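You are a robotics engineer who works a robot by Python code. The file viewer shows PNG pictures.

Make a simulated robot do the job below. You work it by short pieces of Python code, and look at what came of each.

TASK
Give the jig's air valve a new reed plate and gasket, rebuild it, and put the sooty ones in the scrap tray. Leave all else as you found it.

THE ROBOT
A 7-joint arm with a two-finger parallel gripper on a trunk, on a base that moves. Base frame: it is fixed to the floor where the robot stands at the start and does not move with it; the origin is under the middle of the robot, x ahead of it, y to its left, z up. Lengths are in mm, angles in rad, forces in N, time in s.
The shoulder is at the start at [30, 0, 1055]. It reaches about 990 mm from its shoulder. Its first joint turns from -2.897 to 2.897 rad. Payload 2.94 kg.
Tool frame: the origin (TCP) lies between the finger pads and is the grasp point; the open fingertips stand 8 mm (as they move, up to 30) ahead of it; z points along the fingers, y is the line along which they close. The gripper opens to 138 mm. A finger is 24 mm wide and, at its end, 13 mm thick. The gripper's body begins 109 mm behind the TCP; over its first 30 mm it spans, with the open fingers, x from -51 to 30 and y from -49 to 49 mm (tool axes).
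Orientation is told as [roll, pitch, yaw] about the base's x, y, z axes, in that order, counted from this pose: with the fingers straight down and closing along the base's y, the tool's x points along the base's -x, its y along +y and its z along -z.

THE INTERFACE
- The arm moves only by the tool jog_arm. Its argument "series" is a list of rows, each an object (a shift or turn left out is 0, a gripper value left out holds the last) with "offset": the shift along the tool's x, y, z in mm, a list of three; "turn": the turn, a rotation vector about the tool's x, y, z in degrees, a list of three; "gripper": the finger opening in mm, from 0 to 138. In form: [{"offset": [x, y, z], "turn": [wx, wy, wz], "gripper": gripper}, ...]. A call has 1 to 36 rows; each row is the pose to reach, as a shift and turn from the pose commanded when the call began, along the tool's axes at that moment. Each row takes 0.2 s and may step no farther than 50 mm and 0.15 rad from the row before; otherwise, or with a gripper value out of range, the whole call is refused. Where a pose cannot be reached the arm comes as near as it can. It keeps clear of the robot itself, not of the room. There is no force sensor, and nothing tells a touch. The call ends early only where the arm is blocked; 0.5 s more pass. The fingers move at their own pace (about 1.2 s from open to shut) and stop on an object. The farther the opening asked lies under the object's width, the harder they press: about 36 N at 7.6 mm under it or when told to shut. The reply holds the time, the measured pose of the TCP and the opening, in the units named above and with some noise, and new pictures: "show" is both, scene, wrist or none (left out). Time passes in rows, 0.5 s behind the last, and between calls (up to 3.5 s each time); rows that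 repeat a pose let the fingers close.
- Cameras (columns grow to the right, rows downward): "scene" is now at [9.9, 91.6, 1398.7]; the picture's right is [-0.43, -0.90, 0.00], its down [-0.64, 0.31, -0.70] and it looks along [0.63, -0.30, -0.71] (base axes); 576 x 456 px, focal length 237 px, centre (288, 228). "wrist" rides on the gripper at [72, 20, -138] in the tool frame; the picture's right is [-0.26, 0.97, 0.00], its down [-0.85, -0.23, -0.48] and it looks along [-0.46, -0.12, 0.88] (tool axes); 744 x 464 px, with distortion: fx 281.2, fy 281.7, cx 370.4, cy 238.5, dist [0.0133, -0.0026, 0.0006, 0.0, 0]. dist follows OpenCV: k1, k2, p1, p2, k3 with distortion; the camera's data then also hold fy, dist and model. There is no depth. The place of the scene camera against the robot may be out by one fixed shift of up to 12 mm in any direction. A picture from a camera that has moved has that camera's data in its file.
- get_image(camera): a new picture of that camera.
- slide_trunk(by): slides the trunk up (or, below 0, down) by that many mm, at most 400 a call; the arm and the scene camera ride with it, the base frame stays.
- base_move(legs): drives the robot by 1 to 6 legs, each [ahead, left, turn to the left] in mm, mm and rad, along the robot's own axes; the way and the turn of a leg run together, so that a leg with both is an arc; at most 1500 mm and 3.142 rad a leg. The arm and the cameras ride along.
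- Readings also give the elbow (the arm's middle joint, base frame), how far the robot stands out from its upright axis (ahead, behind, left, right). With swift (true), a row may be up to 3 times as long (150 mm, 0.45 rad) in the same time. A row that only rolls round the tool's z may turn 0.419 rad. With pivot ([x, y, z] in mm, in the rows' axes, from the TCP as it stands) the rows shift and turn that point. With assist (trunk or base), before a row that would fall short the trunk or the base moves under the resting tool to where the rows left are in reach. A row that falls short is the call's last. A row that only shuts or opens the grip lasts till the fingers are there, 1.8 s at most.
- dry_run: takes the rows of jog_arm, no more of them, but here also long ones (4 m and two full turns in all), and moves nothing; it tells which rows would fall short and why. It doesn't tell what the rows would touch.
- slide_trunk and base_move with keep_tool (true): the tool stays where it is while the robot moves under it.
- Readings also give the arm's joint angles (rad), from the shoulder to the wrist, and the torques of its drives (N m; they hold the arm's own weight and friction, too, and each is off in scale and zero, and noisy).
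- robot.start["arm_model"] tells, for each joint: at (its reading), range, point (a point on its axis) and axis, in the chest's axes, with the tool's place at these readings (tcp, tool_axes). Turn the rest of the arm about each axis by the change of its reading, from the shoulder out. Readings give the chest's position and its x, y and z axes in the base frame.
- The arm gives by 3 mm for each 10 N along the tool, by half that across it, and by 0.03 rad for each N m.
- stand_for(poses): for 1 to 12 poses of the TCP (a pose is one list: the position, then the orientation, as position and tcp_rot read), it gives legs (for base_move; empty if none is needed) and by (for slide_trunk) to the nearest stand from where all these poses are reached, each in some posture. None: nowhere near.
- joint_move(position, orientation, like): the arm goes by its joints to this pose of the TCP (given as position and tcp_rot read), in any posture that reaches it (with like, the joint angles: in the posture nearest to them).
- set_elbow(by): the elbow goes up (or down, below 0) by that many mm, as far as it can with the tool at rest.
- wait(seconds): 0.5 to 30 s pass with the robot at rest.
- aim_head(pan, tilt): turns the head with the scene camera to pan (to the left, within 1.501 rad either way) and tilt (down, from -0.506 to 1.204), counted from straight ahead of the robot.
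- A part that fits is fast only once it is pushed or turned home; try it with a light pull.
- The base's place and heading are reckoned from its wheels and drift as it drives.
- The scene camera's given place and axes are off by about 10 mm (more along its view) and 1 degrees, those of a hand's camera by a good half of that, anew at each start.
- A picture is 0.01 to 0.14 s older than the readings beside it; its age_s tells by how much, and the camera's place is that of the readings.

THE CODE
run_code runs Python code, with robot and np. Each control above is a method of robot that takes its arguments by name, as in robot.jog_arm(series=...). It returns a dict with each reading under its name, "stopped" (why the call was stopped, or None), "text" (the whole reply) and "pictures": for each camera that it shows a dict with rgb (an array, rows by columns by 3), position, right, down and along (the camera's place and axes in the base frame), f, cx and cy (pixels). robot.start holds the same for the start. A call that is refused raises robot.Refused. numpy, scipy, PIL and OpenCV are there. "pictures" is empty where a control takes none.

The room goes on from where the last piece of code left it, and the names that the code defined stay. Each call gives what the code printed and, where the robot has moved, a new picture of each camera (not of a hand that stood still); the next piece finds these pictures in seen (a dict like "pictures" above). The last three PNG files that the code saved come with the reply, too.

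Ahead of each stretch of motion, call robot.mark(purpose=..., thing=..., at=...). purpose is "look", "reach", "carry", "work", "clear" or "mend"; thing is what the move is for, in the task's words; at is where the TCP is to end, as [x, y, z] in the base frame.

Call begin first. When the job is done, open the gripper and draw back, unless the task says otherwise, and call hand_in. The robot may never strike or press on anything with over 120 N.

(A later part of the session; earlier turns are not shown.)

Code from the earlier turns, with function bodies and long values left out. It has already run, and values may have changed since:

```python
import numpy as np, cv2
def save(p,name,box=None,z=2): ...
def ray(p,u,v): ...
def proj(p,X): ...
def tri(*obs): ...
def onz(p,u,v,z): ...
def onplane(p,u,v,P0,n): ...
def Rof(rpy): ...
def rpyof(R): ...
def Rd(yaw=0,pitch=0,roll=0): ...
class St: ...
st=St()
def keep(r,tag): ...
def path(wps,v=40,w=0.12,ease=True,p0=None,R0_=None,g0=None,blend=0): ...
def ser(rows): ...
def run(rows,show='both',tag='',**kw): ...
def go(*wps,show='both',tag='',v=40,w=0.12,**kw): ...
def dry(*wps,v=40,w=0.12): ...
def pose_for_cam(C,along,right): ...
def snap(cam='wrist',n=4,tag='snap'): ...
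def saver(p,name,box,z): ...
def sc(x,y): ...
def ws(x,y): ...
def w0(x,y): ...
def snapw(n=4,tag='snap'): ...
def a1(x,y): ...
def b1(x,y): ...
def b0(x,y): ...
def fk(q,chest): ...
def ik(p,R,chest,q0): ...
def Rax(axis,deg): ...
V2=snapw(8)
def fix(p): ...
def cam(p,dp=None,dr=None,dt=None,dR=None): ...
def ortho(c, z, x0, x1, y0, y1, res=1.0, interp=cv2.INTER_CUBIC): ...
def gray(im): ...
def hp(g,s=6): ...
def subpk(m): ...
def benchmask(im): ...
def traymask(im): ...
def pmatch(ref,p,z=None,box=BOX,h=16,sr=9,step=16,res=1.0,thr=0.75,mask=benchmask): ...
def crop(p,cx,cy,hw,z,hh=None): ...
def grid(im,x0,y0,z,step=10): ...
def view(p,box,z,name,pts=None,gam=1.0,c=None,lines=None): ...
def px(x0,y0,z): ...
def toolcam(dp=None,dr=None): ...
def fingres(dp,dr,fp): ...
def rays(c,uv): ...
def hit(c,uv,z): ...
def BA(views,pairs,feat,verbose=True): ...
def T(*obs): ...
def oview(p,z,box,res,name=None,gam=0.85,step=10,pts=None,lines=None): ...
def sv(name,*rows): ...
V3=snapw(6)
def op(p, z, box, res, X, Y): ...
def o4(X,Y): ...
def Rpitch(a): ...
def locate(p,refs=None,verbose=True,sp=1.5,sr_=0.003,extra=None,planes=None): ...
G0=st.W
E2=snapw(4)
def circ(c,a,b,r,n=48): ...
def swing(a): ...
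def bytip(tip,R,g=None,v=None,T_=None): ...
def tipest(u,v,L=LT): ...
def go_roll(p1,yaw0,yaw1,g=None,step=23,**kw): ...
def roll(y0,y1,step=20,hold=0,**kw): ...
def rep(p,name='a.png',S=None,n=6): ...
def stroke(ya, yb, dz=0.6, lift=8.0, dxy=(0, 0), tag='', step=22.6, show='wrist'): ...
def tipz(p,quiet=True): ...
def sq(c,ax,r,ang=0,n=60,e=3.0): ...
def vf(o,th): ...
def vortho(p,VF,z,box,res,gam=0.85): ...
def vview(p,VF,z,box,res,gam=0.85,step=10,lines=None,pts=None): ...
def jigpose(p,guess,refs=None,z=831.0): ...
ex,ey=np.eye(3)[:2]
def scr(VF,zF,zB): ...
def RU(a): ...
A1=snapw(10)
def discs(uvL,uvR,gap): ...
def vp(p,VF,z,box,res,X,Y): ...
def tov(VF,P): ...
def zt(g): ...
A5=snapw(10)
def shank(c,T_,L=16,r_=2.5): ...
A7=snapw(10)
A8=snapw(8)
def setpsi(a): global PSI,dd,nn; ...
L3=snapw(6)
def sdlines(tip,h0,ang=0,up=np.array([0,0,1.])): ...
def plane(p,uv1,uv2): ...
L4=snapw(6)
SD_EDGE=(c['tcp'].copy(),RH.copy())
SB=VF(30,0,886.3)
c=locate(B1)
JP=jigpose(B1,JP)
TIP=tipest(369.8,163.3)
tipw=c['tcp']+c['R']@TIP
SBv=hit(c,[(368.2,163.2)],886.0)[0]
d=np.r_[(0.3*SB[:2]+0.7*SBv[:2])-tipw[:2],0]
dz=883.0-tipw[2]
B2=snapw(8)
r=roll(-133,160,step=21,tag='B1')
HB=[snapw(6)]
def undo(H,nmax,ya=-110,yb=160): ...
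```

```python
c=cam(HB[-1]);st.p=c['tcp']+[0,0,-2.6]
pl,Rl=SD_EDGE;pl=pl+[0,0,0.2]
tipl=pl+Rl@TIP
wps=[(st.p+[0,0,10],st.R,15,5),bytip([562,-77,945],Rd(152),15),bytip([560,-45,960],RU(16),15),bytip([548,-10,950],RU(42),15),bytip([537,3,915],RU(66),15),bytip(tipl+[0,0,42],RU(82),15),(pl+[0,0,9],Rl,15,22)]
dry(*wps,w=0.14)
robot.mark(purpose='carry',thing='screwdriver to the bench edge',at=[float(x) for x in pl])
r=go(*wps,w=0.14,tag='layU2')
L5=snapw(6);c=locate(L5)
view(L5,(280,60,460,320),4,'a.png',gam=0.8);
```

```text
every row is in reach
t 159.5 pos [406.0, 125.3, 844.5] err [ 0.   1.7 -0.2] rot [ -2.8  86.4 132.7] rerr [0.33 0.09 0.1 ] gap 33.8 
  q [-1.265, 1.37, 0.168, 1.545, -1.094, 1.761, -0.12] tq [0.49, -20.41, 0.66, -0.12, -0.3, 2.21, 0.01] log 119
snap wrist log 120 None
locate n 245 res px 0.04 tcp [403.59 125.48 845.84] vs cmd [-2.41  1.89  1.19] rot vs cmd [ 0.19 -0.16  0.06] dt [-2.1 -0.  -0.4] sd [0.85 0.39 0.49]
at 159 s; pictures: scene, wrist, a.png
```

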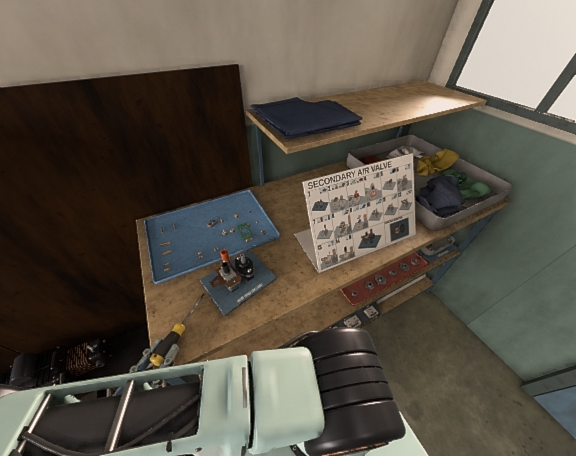

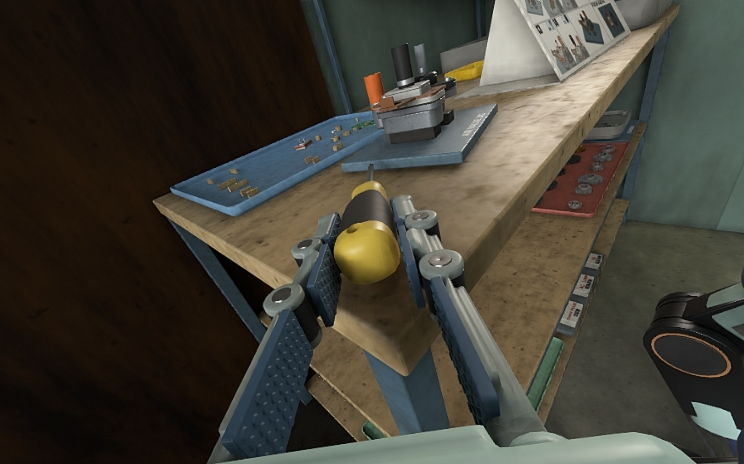

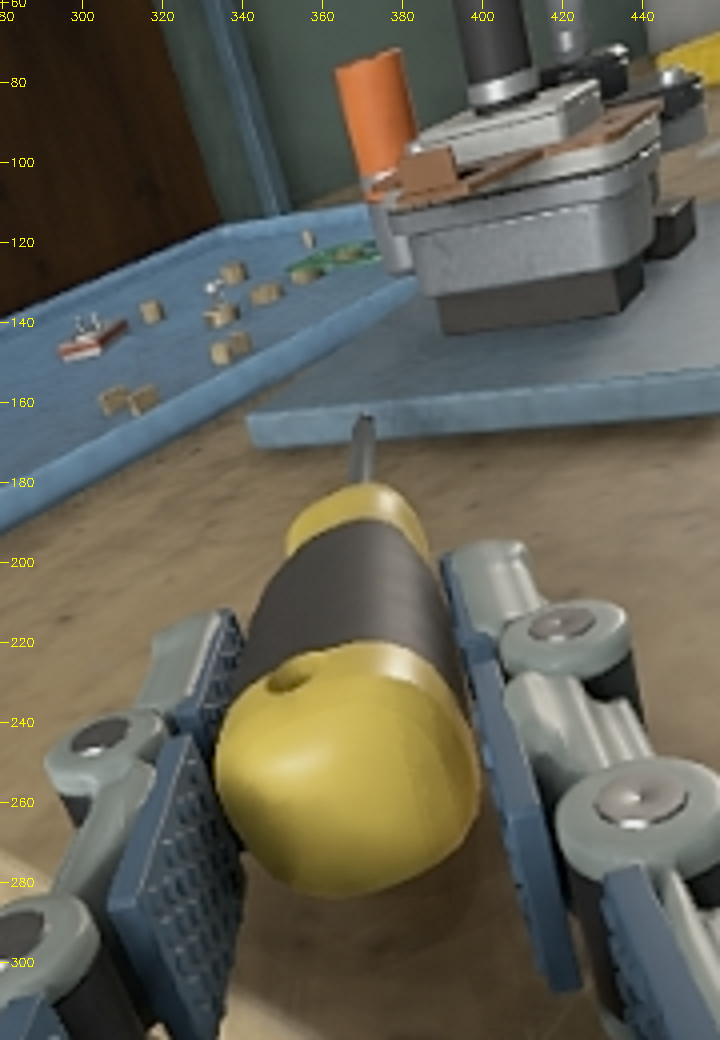

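```python
st.p=c['tcp'].copy()
pl2=st.p+[1.0,-1.0,0];pl2[2]=835.3
r=go((pl2+[0,0,3],Rl,15,10),(pl2,Rl,15),(pl2,Rl,15),(pl2,Rl,46),tag='laid2')
L6=snapw(4);c=locate(L6);st.p=c['tcp'].copy()
JP=np.array([532.4,-85.8,14.53]);VF=vf(JP[:2],JP[2]);RF=Rd(JP[2])
ph=VF(0,0,966)
wps=[(st.p+[0,0,30],Rl,46,25),(st.p+[5,-5,80],RU(75),46),(np.array([445,70,970]),RU(45),34),(np.array([485,10,995]),Rd(110)@Rax([0,1,0],15),34),(np.array([522,-65,990]),Rd(50),34),(ph,RF,34)]
robot.mark(purpose='reach',thing='valve cover, by its black hose',at=[float(x) for x in VF(0,0,930)])
r=go(*wps,w=0.14,tag='overHose')
C1=snapw(10);c=locate(C1);JP=jigpose(C1,JP);VF=vf(JP[:2],JP[2])
view(C1,(300,140,450,290),8,'a.png',gam=0.7,lines=[circ(VF(0,0,931.3),ex,ey,9),circ(VF(30,0,886.5),ex,ey,4.75),circ(VF(-30,0,881.5),ex,ey,2.75)]);
view(L6,(280,120,460,320),4,'b.png',gam=0.8);
```

```text
t 160.5 pos [407.2, 124.5, 834.8] err [ 2.6  0.  -0.5] rot [ -2.5  86.8 132.8] rerr [ 0.03 -0.17 -0.13] gap 46.3 
  q [-1.267, 1.401, 0.162, 1.517, -1.096, 1.761, -0.122] tq [0.74, -20.3, 0.91, -0.36, -0.26, 1.88, 0.04] log 122
snap wrist log 123 None
locate n 226 res px 0.07 tcp [405.5  124.47 834.62] vs cmd [ 0.92 -0.02 -0.68] rot vs cmd [-0.05 -0.31  0.02] dt [-1.3 -0.2 -0.8] sd [0.78 0.37 0.42]
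t 166.2 pos [533.8, -86.6, 965.4] err [ 1.4 -0.8 -0.6] rot [-0.1 -0.2 14.4] rerr [ 0.   -0.24 -0.15] gap 33.5 
  q [-0.173, 0.346, -0.009, 2.093, 0.003, 0.7, -0.093] tq [0.1, -14.17, 0.53, -4.38, -0.11, -0.08, 0.02] log 125
snap wrist log 126 None
locate n 1604 res px 0.05 tcp [532.79 -86.85 964.57] vs cmd [ 0.39 -1.05 -1.43] rot vs cmd [ 0.01 -0.03 -0.09] dt [ 0.8  0.1 -0.1] sd [0.16 0.19 0.15]
jig [532.1  -85.94  14.5 ] 96 0.1
at 166 s; pictures: scene, wrist, a.png, b.png
```

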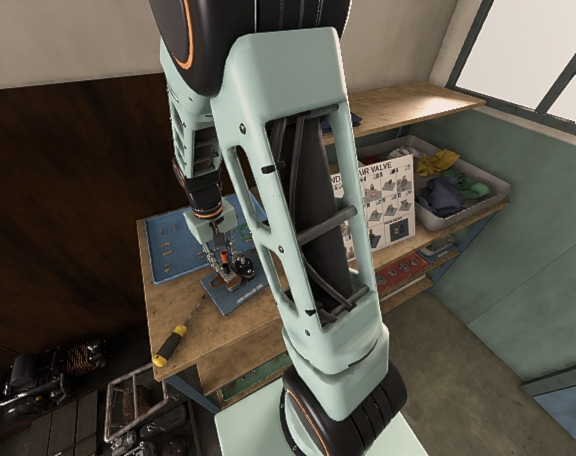

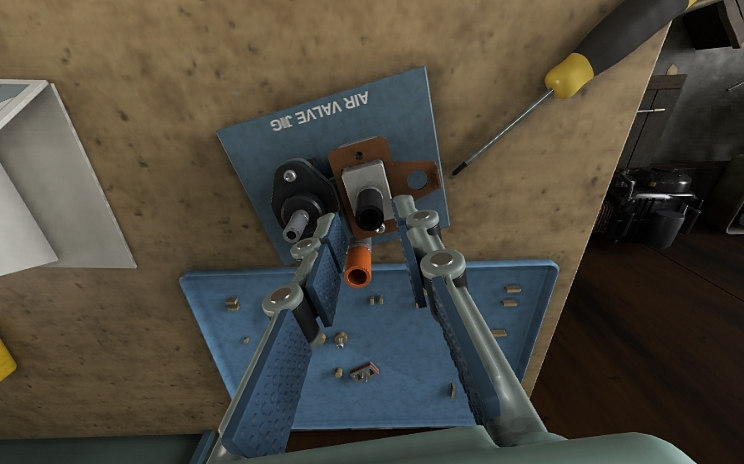

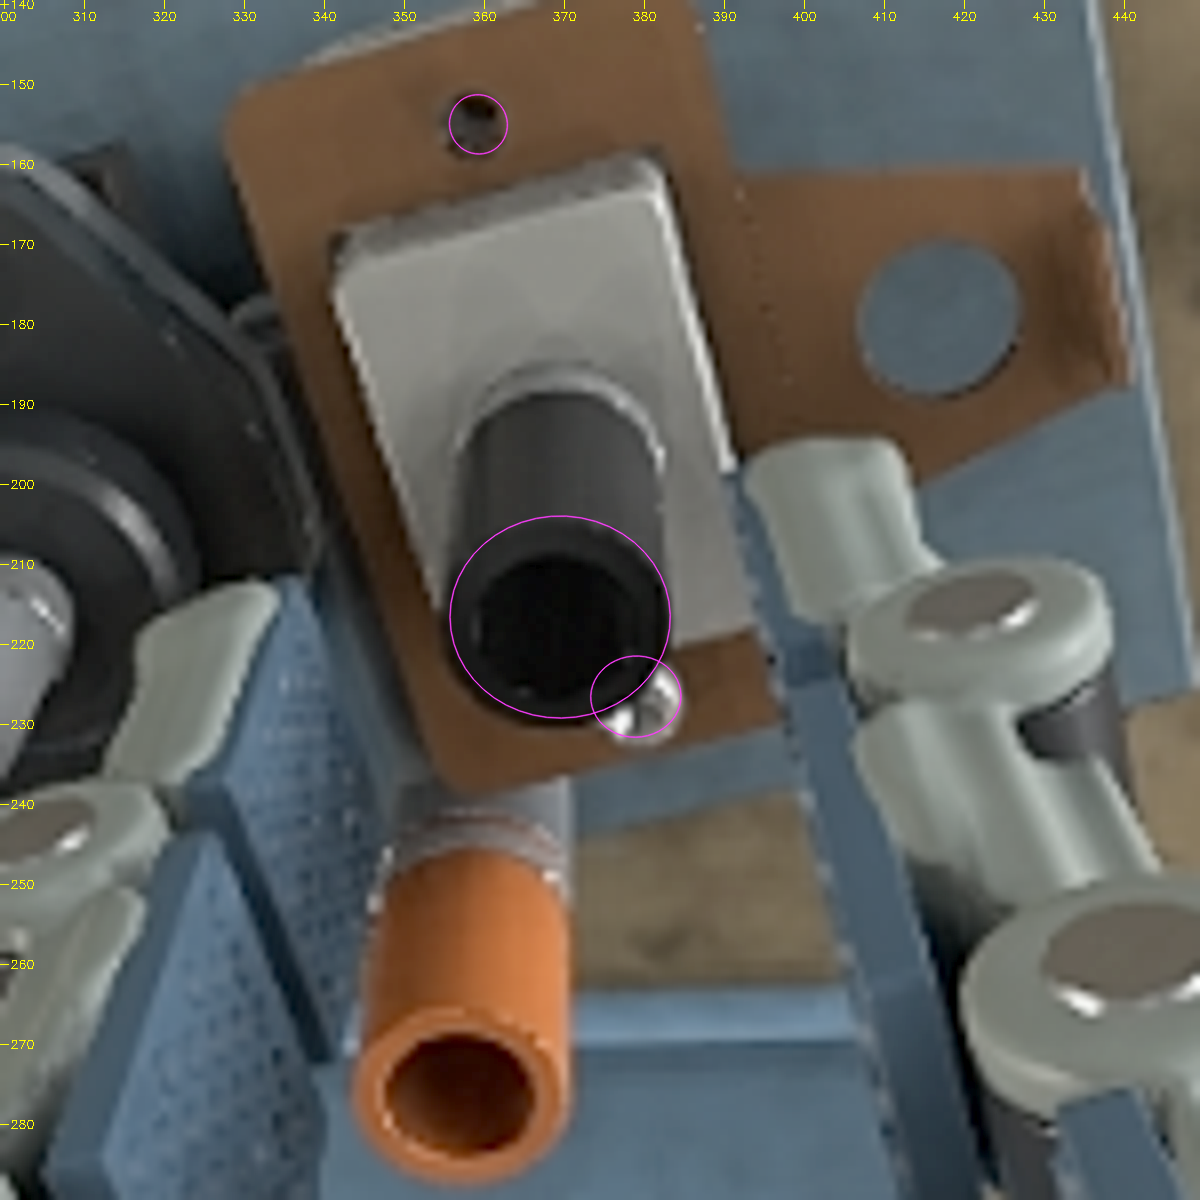

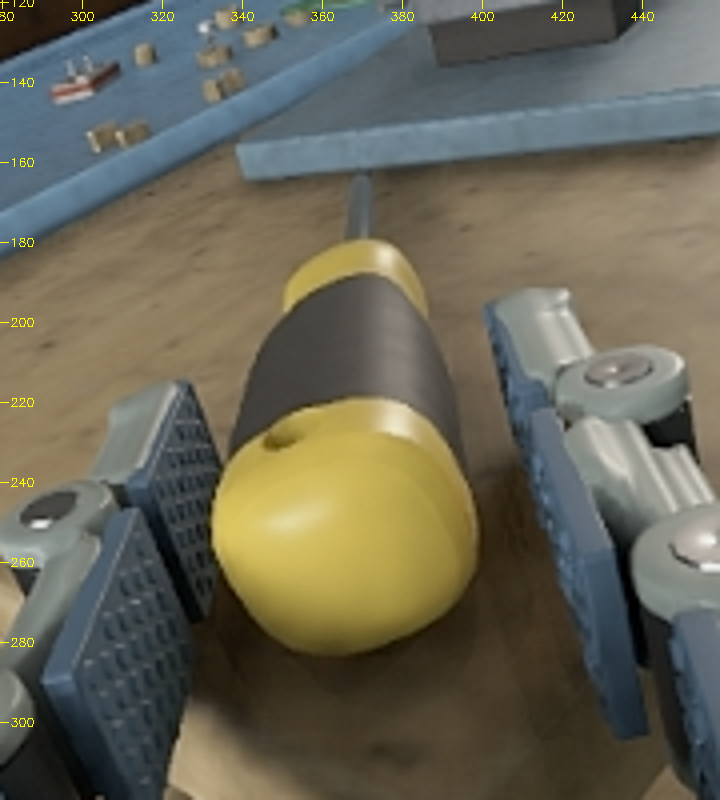

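```python
st.p=c['tcp'].copy();RF=Rd(JP[2])
pg=VF(0.4,-0.2,931.0)
r=go((pg+[0,0,10],RF,34,15),(pg,RF,34,8),(pg,RF,12),tag='gripHose')
C2=snapw(8);c2=locate(C2)
robot.mark(purpose='work',thing='valve cover with bracket: lift it off',at=[float(x) for x in pg+[0,0,5]])
r=go((pg+[0,0,5],RF,12,1.7),tag='pullHose')
C3=snapw(8);c3=locate(C3)
sv('a.png',[view(p,(315,150,455,270),5,None,gam=0.7) for p in (C2,C3)])
```

```text
t 168.3 pos [533.0, -85.7, 932.1] err [0.5 0.3 1.1] rot [ 0.1 -0.2 14.6] rerr [ 0.11 -0.21  0.11] gap 19.1 
  q [-0.169, 0.419, -0.007, 2.11, 0.005, 0.611, -0.096] tq [0.22, -14.95, 0.38, -4.16, -0.18, -0.26, 0.07] log 128
snap wrist log 129 None
locate n 1441 res px 0.06 tcp [532.37 -86.75 930.96] vs cmd [-0.17 -0.72 -0.04] rot vs cmd [0.02 0.05 0.11] dt [ 0.1  0.4 -0.8] sd [0.13 0.17 0.13]
t 169.5 pos [534.2, -87.0, 936.7] err [ 1.7 -1.   0.7] rot [ 0.  -0.3 14.6] rerr [ 0.07 -0.28  0.05] gap 19.1 
  q [-0.171, 0.407, -0.009, 2.107, 0.002, 0.625, -0.094] tq [0.25, -14.88, 0.64, -4.28, -0.03, 0.1, 0.02] log 131
snap wrist log 132 None
locate n 1440 res px 0.06 tcp [533.6  -87.15 935.89] vs cmd [ 1.06 -1.12 -0.11] rot vs cmd [-0.08 -0.09  0.08] dt [ 1.7 -0.1 -0.9] sd [0.14 0.18 0.13]
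at 170 s; pictures: scene, wrist, a.png
```

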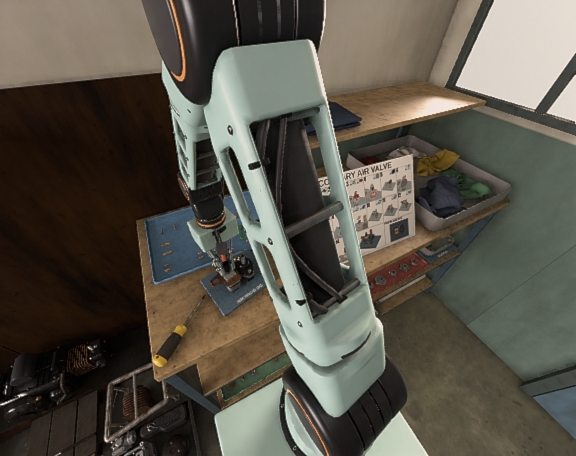

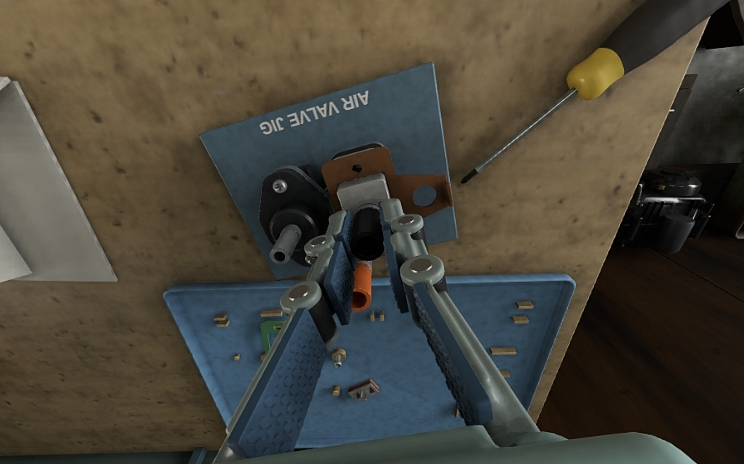

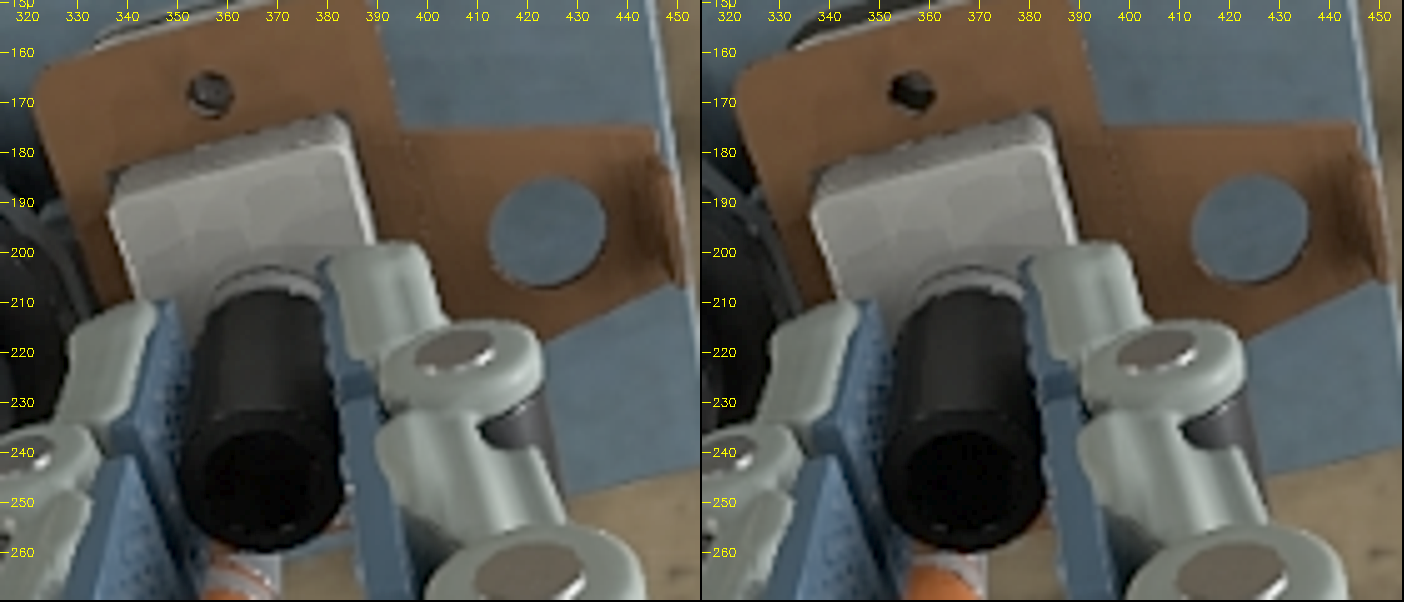

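```python
COVER_SEAT=(c2['tcp'].copy(),c2['R'].copy())
r=go((pg+[-0.5,0.3,12],RF,12,2.4),(pg+[0,0,30],RF,12,9),(pg+[0,0,58],RF,12,14),tag='liftCover')
C4=snapw(8);c=locate(C4)
view(C4,(300,110,470,290),7,'a.png',gam=0.7);
```

```text
t 171.6 pos [532.9, -85.2, 989.3] err [0.4 0.8 0.3] rot [ 0.  -0.2 14.6] rerr [ 0.06 -0.22  0.11] gap 19.1 
  q [-0.173, 0.297, -0.007, 2.073, 0.0, 0.768, -0.089] tq [0.56, -13.57, 0.61, -5.74, 0.0, 0.09, -0.05] log 134
snap wrist log 135 None
locate n 1498 res px 0.05 tcp [531.96 -85.77 989.85] vs cmd [-0.57  0.26  0.85] rot vs cmd [-0.06 -0.08  0.08] dt [-0.7 -0.1  0.5] sd [0.19 0.22 0.17]
at 172 s; pictures: scene, wrist, a.png
```

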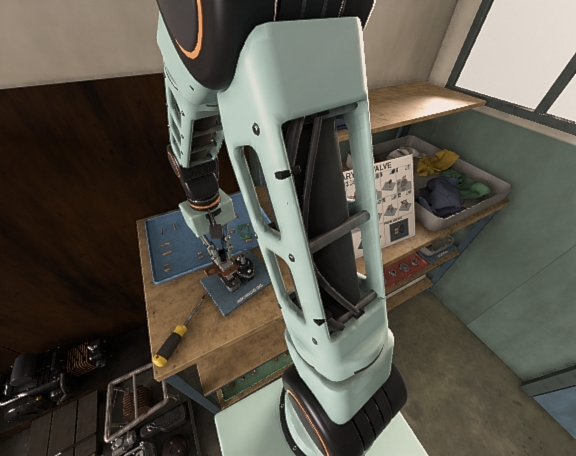

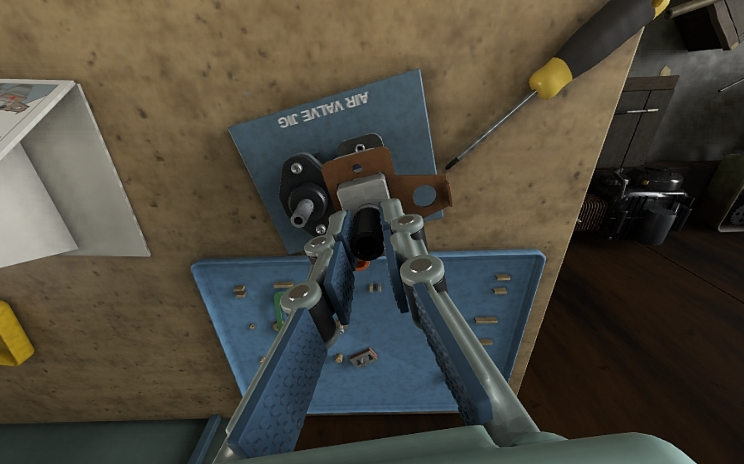

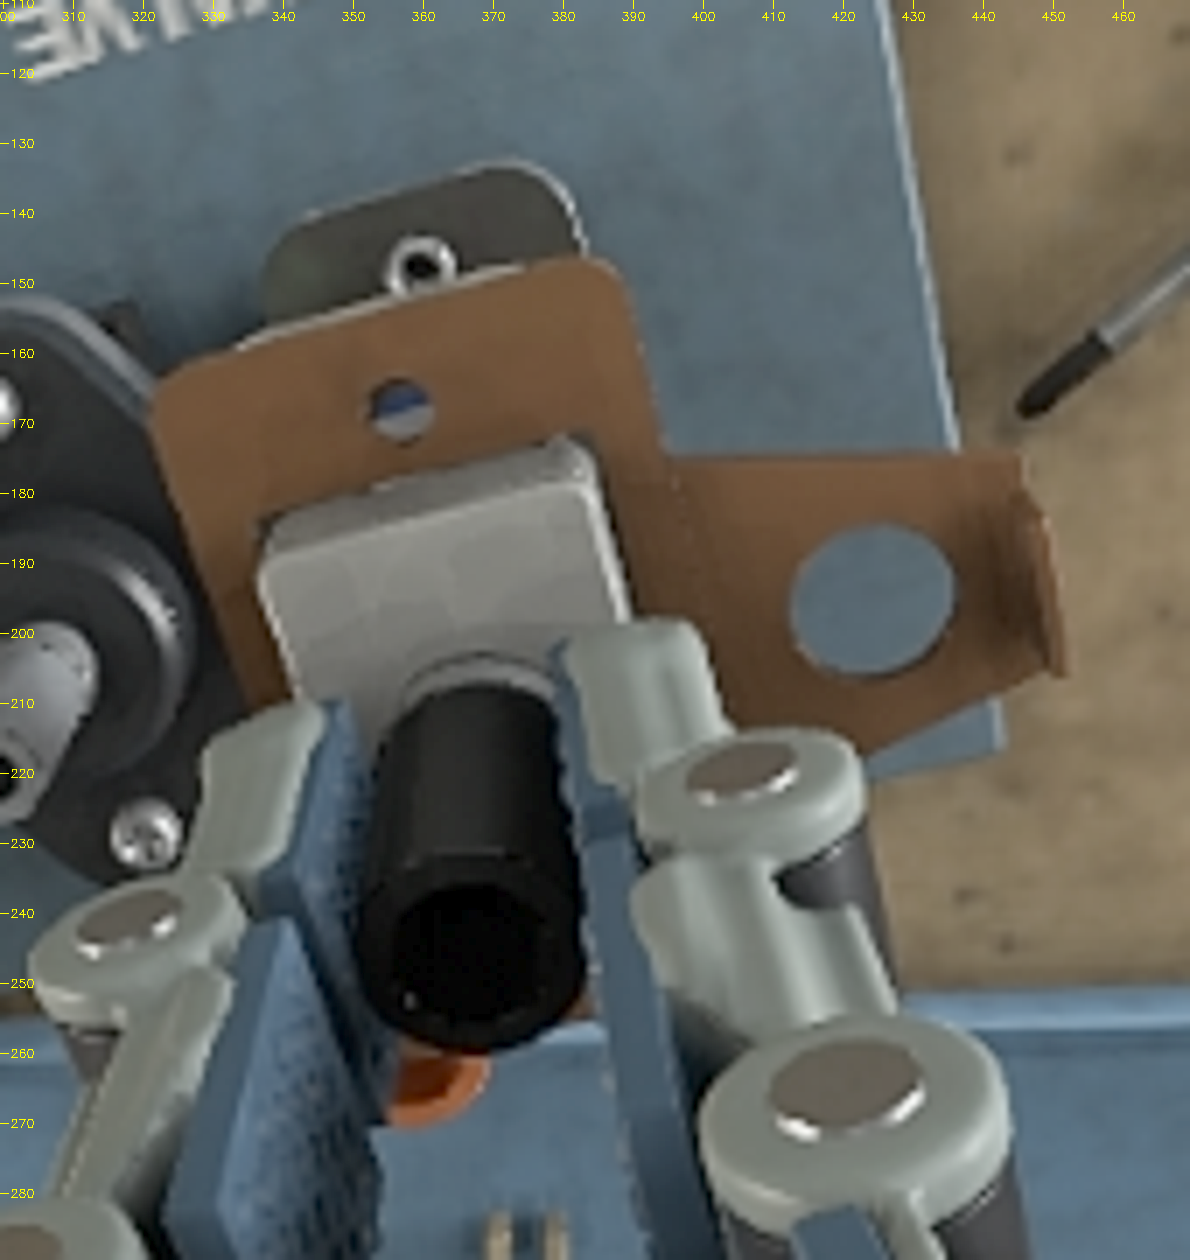

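```python
st.p=c['tcp'].copy()
ps=np.array([765,-22,882.0])
robot.mark(purpose='carry',thing='valve cover with bracket and hose, to the tray',at=[float(x) for x in ps])
r=go((np.array([560,-65,995]),RF,12,20),(np.array([660,-35,985]),RF,12,32),(np.array([745,-24,935]),RF,12,30),(ps+[0,0,25],RF,12,20),(ps+[0,0,11],RF,12,10),tag='overTray')
C5=snapw(8);c=locate(C5)
view(C5,(300,110,470,290),6,'a.png',gam=0.7);
S3=snap('scene',6);view(S3,(190,200,290,320),8,'b.png',c=S3,gam=0.8);
```

```text
t 174.9 pos [767.9, -21.1, 892.6] err [ 2.9  0.9 -0.4] rot [ 0.  -0.2 14.6] rerr [ 0.06 -0.22  0.11] gap 19.1 
  q [-0.201, 1.037, 0.007, 1.052, -0.009, 1.051, -0.047] tq [0.59, -24.89, 0.82, -6.37, 0.03, 0.01, -0.05] log 137
snap wrist log 138 None
locate n 366 res px 0.14 tcp [766.16 -21.16 892.82] vs cmd [ 1.16  0.84 -0.18] rot vs cmd [-0.09  0.05  0.09] dt [ 0.6  1.  -0.6] sd [0.15 0.14 0.19]
snap scene log 139 None
at 175 s; pictures: scene, wrist, a.png, b.png
```

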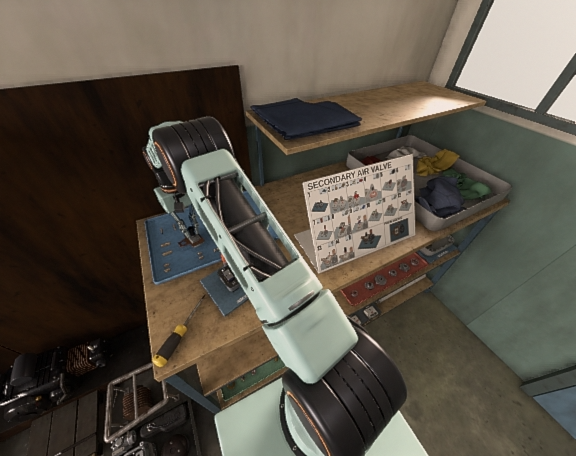

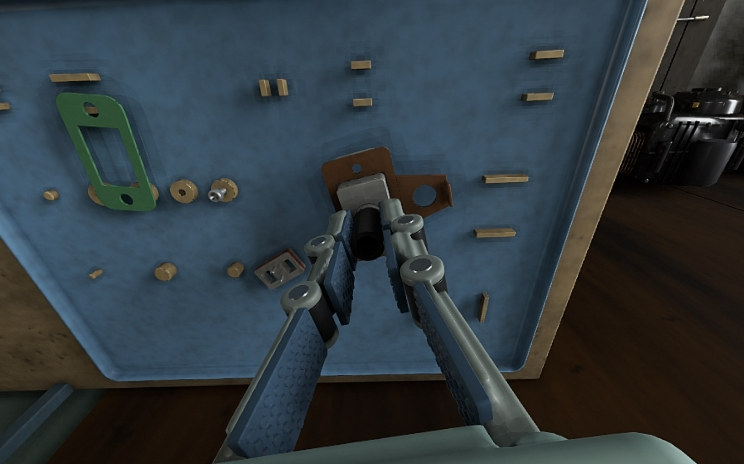

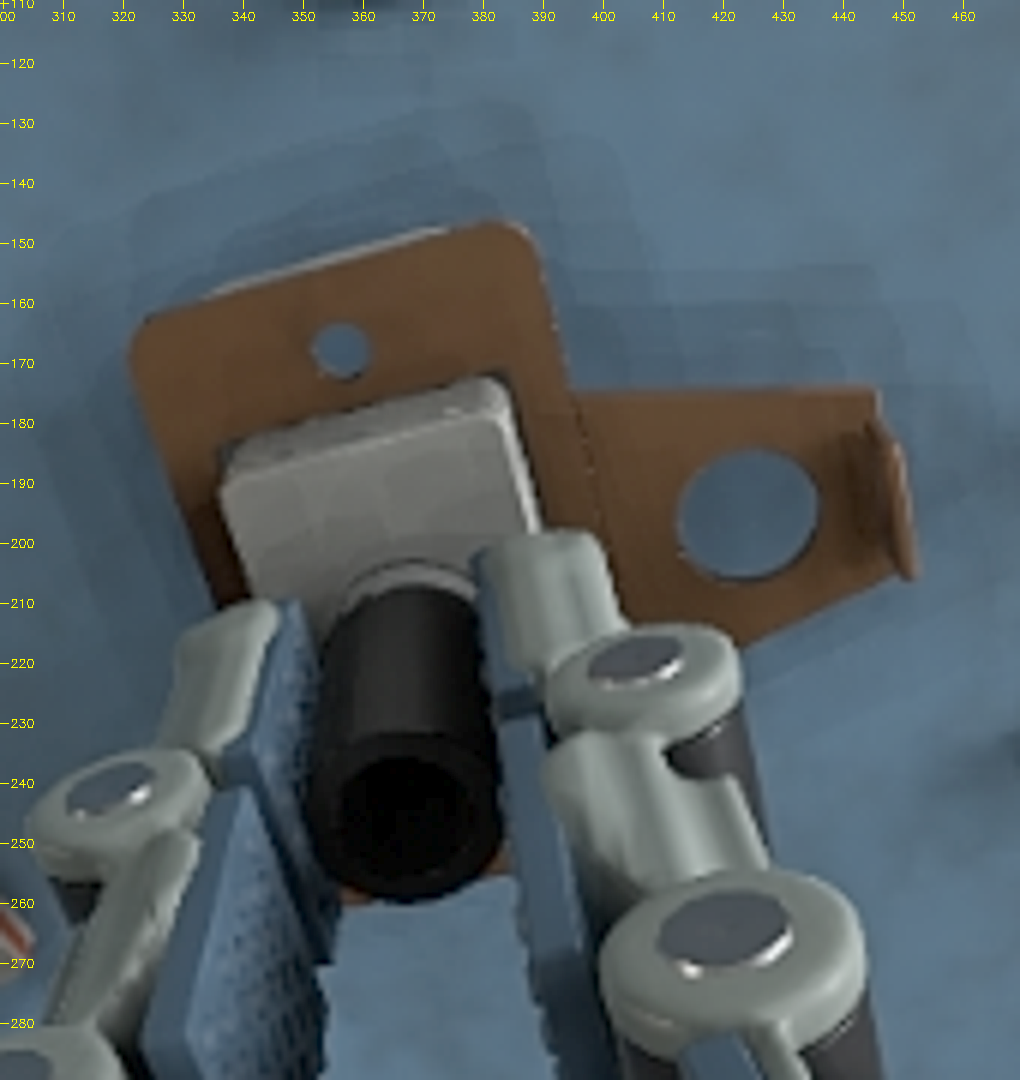

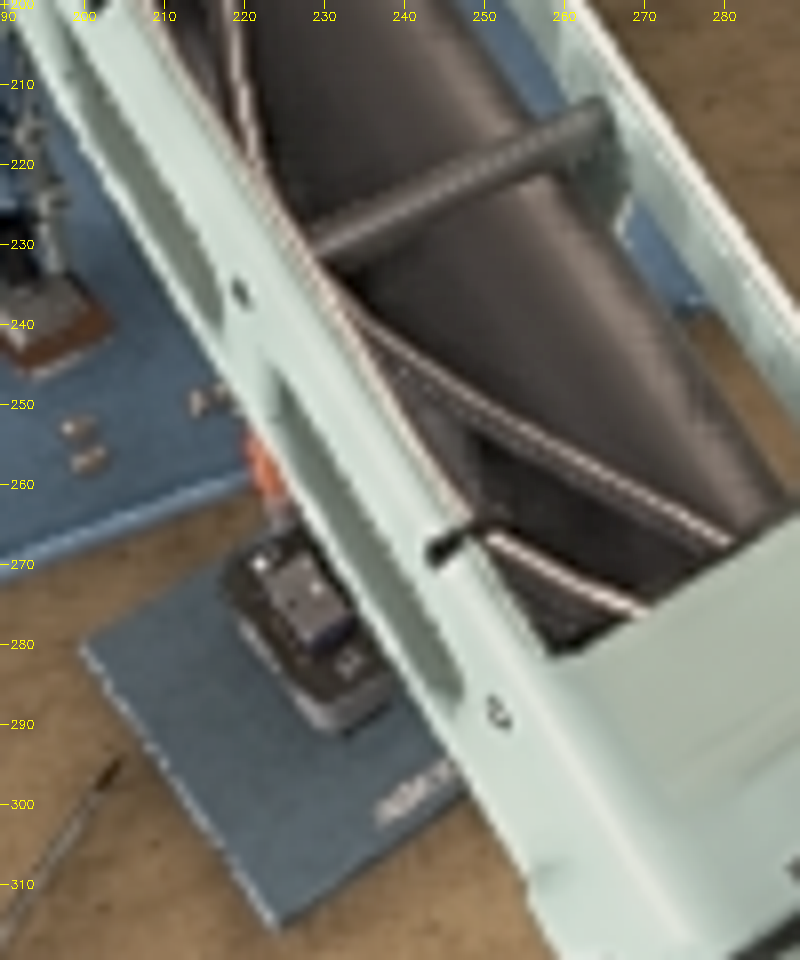

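```python
st.p=c['tcp'].copy();ps=st.p.copy();ps[2]=880.5
r=go((ps,RF,12,3),tag='setCover')
C6=snapw(8);c=locate(C6)
sv('a.png',[view(p,(315,140,455,270),5,None,gam=0.7) for p in (C5,C6)])
```

```text
t 176.3 pos [766.3, -21.9, 882.2] err [ 0.1 -0.7  1.7] rot [ 0.  -0.3 14.6] rerr [ 0.07 -0.28  0.11] gap 19.1 
  q [-0.201, 1.052, 0.007, 1.056, -0.009, 1.03, -0.047] tq [0.19, -24.33, 1.06, -6.65, 0.01, 0.12, 0.04] log 141
snap wrist log 142 None
locate n 338 res px 0.15 tcp [765.69 -21.73 880.95] vs cmd [-0.47 -0.57  0.45] rot vs cmd [-0.07 -0.02  0.09] dt [0.7 1.  0.5] sd [0.13 0.13 0.17]
at 176 s; pictures: scene, wrist, a.png
```

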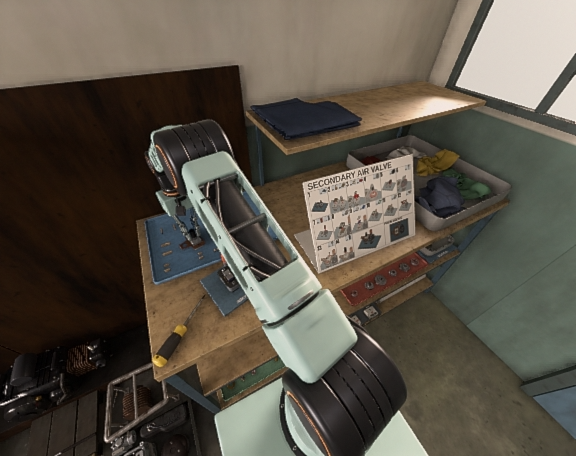

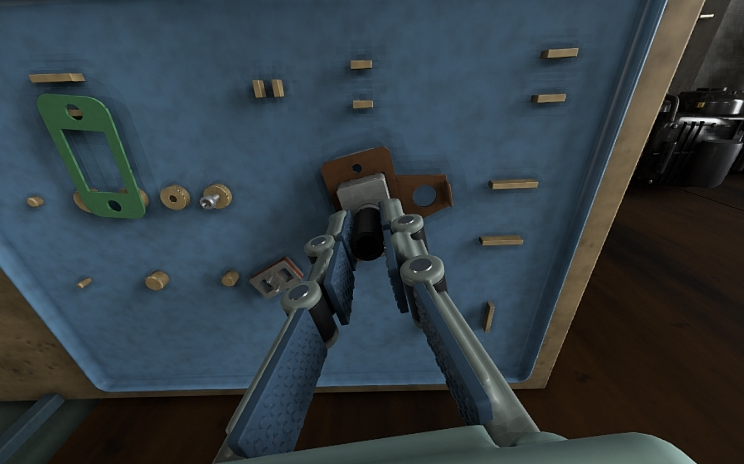

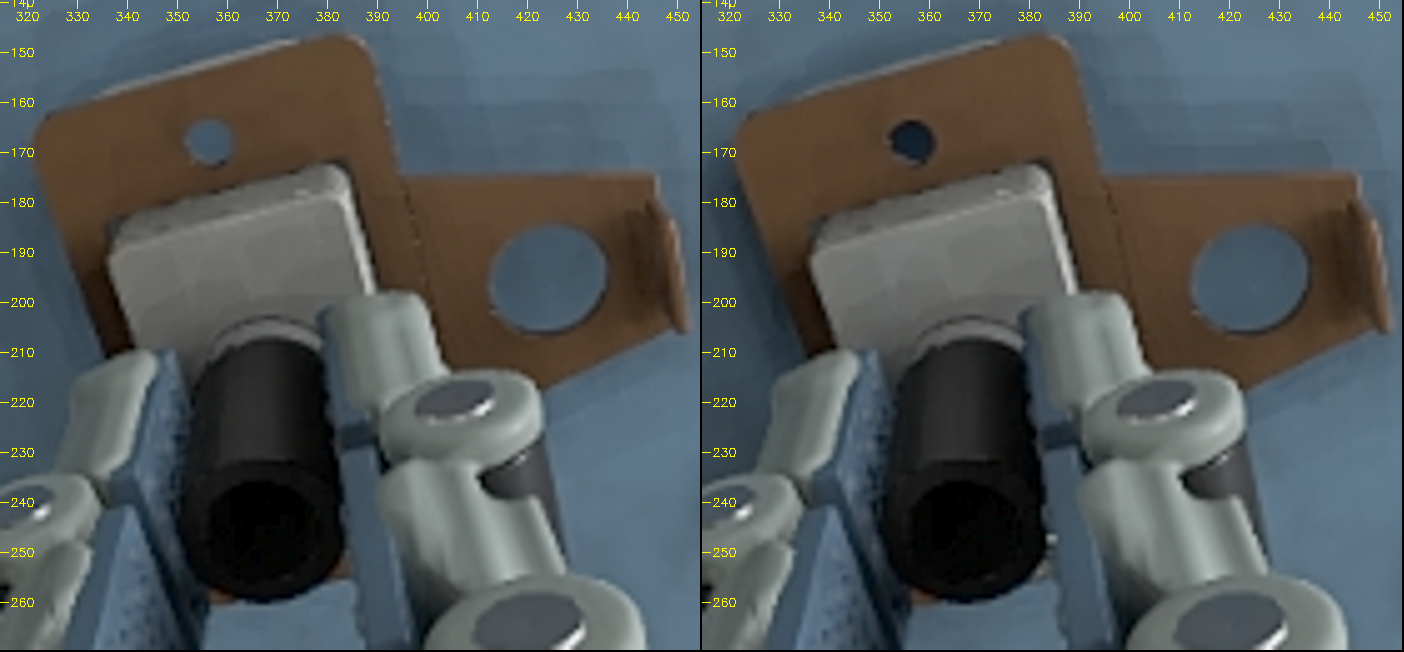

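```python
COVER_TRAY=(c['tcp'].copy(),RF.copy())
robot.mark(purpose='clear',thing='valve cover',at=[float(x) for x in ps+[0,0,45]])
r=go((ps+[0,0,-1.2],RF,12),(ps+[0,0,-1.2],RF,34),(ps+[0,0,20],RF,34,20),(ps+[-3,0,42],RF,34,22),tag='relCover')
C7=snapw(8);c=locate(C7);st.p=c['tcp'].copy()
view(C7,(300,120,470,270),6,'a.png',gam=0.7);
robot.mark(purpose='reach',thing='sooty gasket',at=[float(x) for x in VF(0,0,935)])
r=go((np.array([730,-28,960]),RF,52),(np.array([620,-55,985]),RF,52),(VF(10,4,965),RF,52),(VF(0,0,935),RF,52,16),tag='overOpen')
O1=snapw(10);c=locate(O1);JP=jigpose(O1,JP);VF=vf(JP[:2],JP[2])
view(O1,(305,130,435,260),9,'b.png',gam=0.6);
sv('c.png',vview(O1,VF,873,(-50,70,-45,40),9,gam=0.6))
```

```text
t 178.2 pos [764.1, -22.8, 922.5] err [ 0.9 -1.6  0. ] rot [ 0.  -0.3 14.6] rerr [ 0.07 -0.28  0.11] gap 33.8 
  q [-0.199, 0.981, 0.009, 1.072, -0.009, 1.086, -0.047] tq [0.23, -23.33, 0.78, -6.82, -0.03, 0.14, 0.02] log 144
snap wrist log 145 None
locate n 416 res px 0.11 tcp [762.47 -22.88 922.6 ] vs cmd [-0.69 -1.72  0.1 ] rot vs cmd [-0.03 -0.14  0.1 ] dt [0.5 1.5 0.3] sd [0.19 0.14 0.22]
t 180.5 pos [533.1, -86.7, 933.8] err [ 1.  -0.8 -1.2] rot [ 0.  -0.3 14.6] rerr [ 0.07 -0.28  0.05] gap 52.2 
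  q [-0.155, 0.41, 0.009, 2.108, -0.007, 0.618, -0.084] tq [-0.41, -14.26, 0.83, -4.15, -0.1, 0.09, 0.04] log 147
snap wrist log 148 None
locate n 1322 res px 0.06 tcp [532.88 -86.88 934.76] vs cmd [ 0.78 -0.94 -0.24] rot vs cmd [-0.04 -0.01  0.06] dt [-0.1 -0.2 -0.3] sd [0.14 0.18 0.13]
jig [532.22 -85.91  14.49] 88 0.12
at 180 s; pictures: scene, wrist, a.png, b.png, c.png
```

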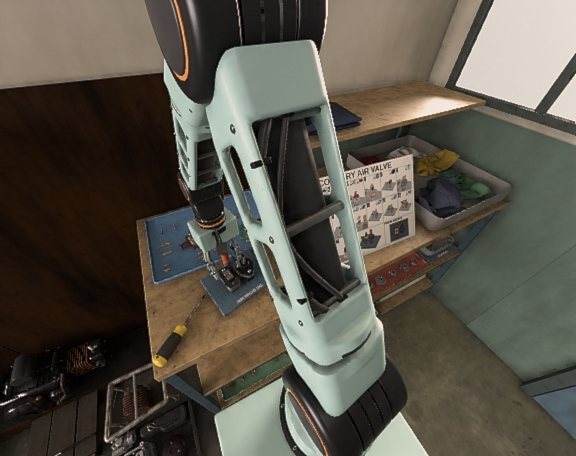

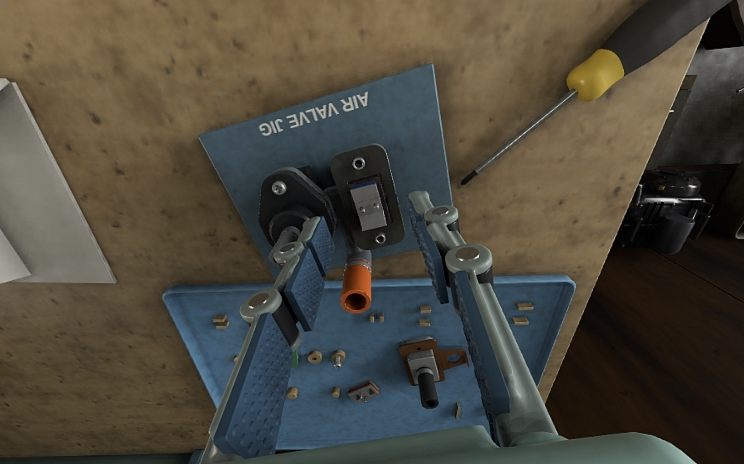

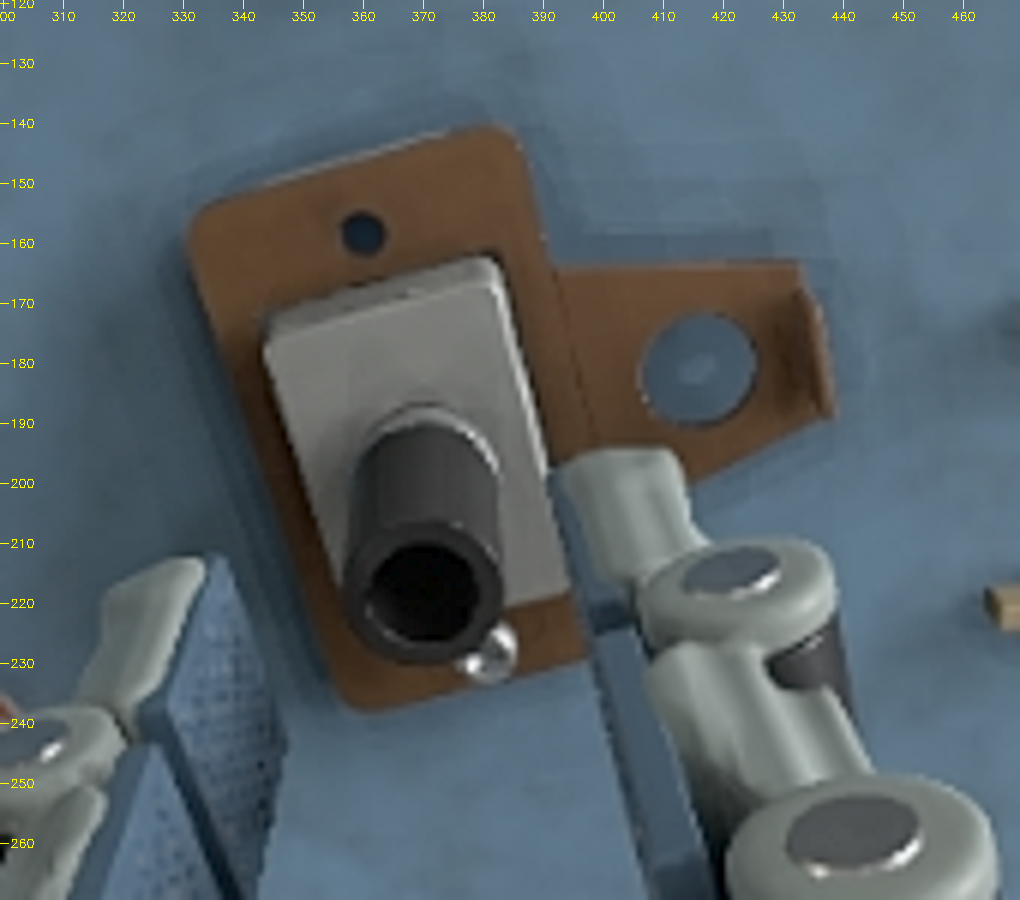

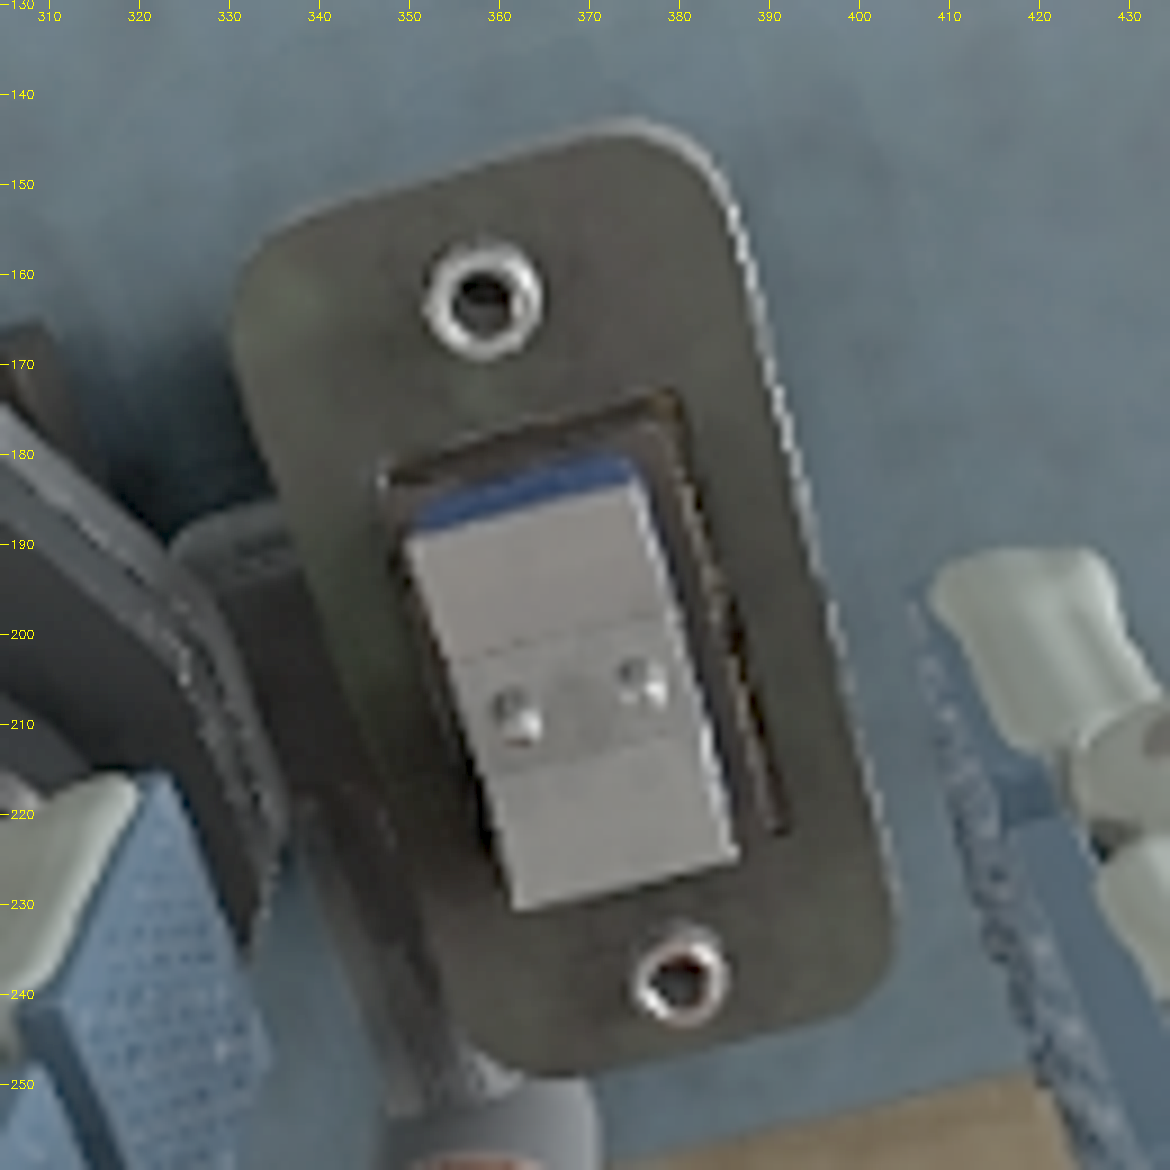

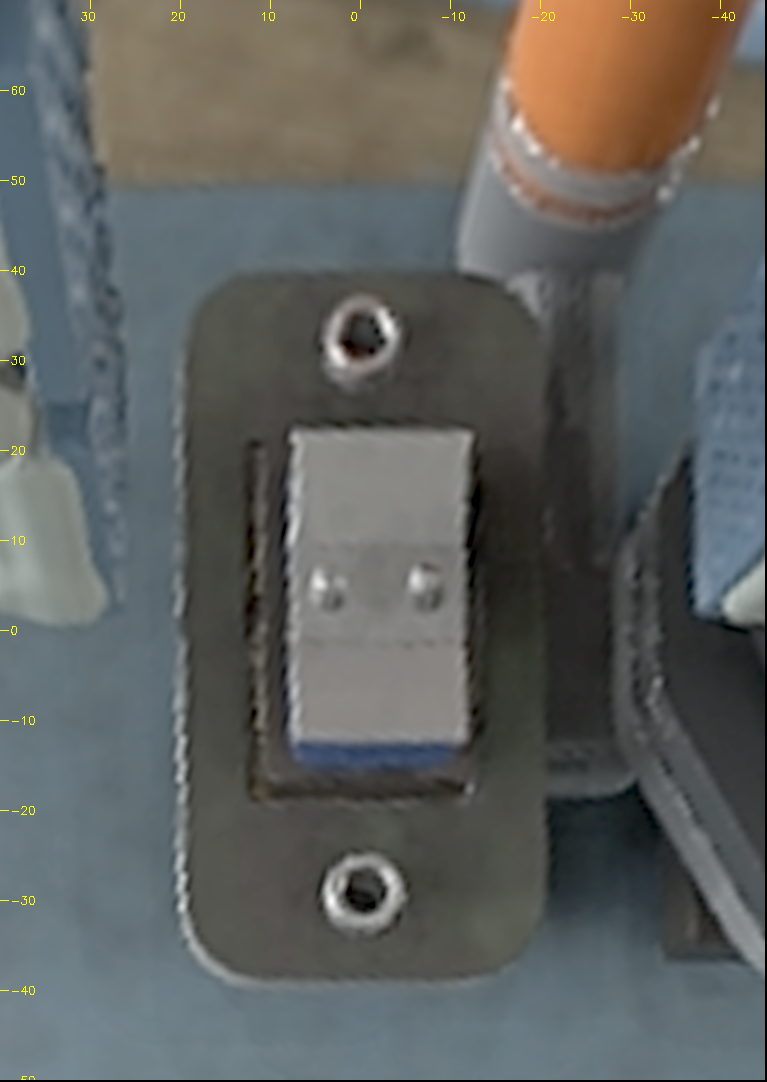

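```python
print(tov(VF,cam(O1)['position']))
for p in (L3,L4,L5,L6): pass
sv('a.png',[view(L3,(365,75,465,160),7,None,gam=0.7),view(L6,(365,60,465,145),7,None,gam=0.7)],[view(E2,(315,265,395,330),9,None,gam=0.6),view(A1,(335,185,405,235),10,None,gam=0.7)])
sv('b.png',[oview(p,831,(690,780,-232,-168),7,gam=0.7) for p in (A5,A7,C6)])
sv('c.png',[oview(p,831,(803,855,-122,-70),9,gam=0.7) for p in (V3,G0,C6)],[oview(p,831,(803,855,-122,-70),9,gam=0.7) for p in (C5,V2,A8)])
for p in (A5,A7,C6,V3,G0,C5,V2,A8): print(cam(p)['position'].round(1))
```

```text
[ -72.58345495   19.98684825 1069.82204914]
[ 676.8 -121.  1013.8]
[ 675.3 -120.8  998.6]
[ 689.7  -19.5 1016. ]
[ 836.9 -177.6 1027.6]
[ 847.8 -181.   985.8]
[ 690.4  -18.9 1028. ]
[ 543.2 -152.2 1104.9]
[ 652.8 -121.  1052.2]
at 180 s; pictures: a.png, b.png, c.png
```

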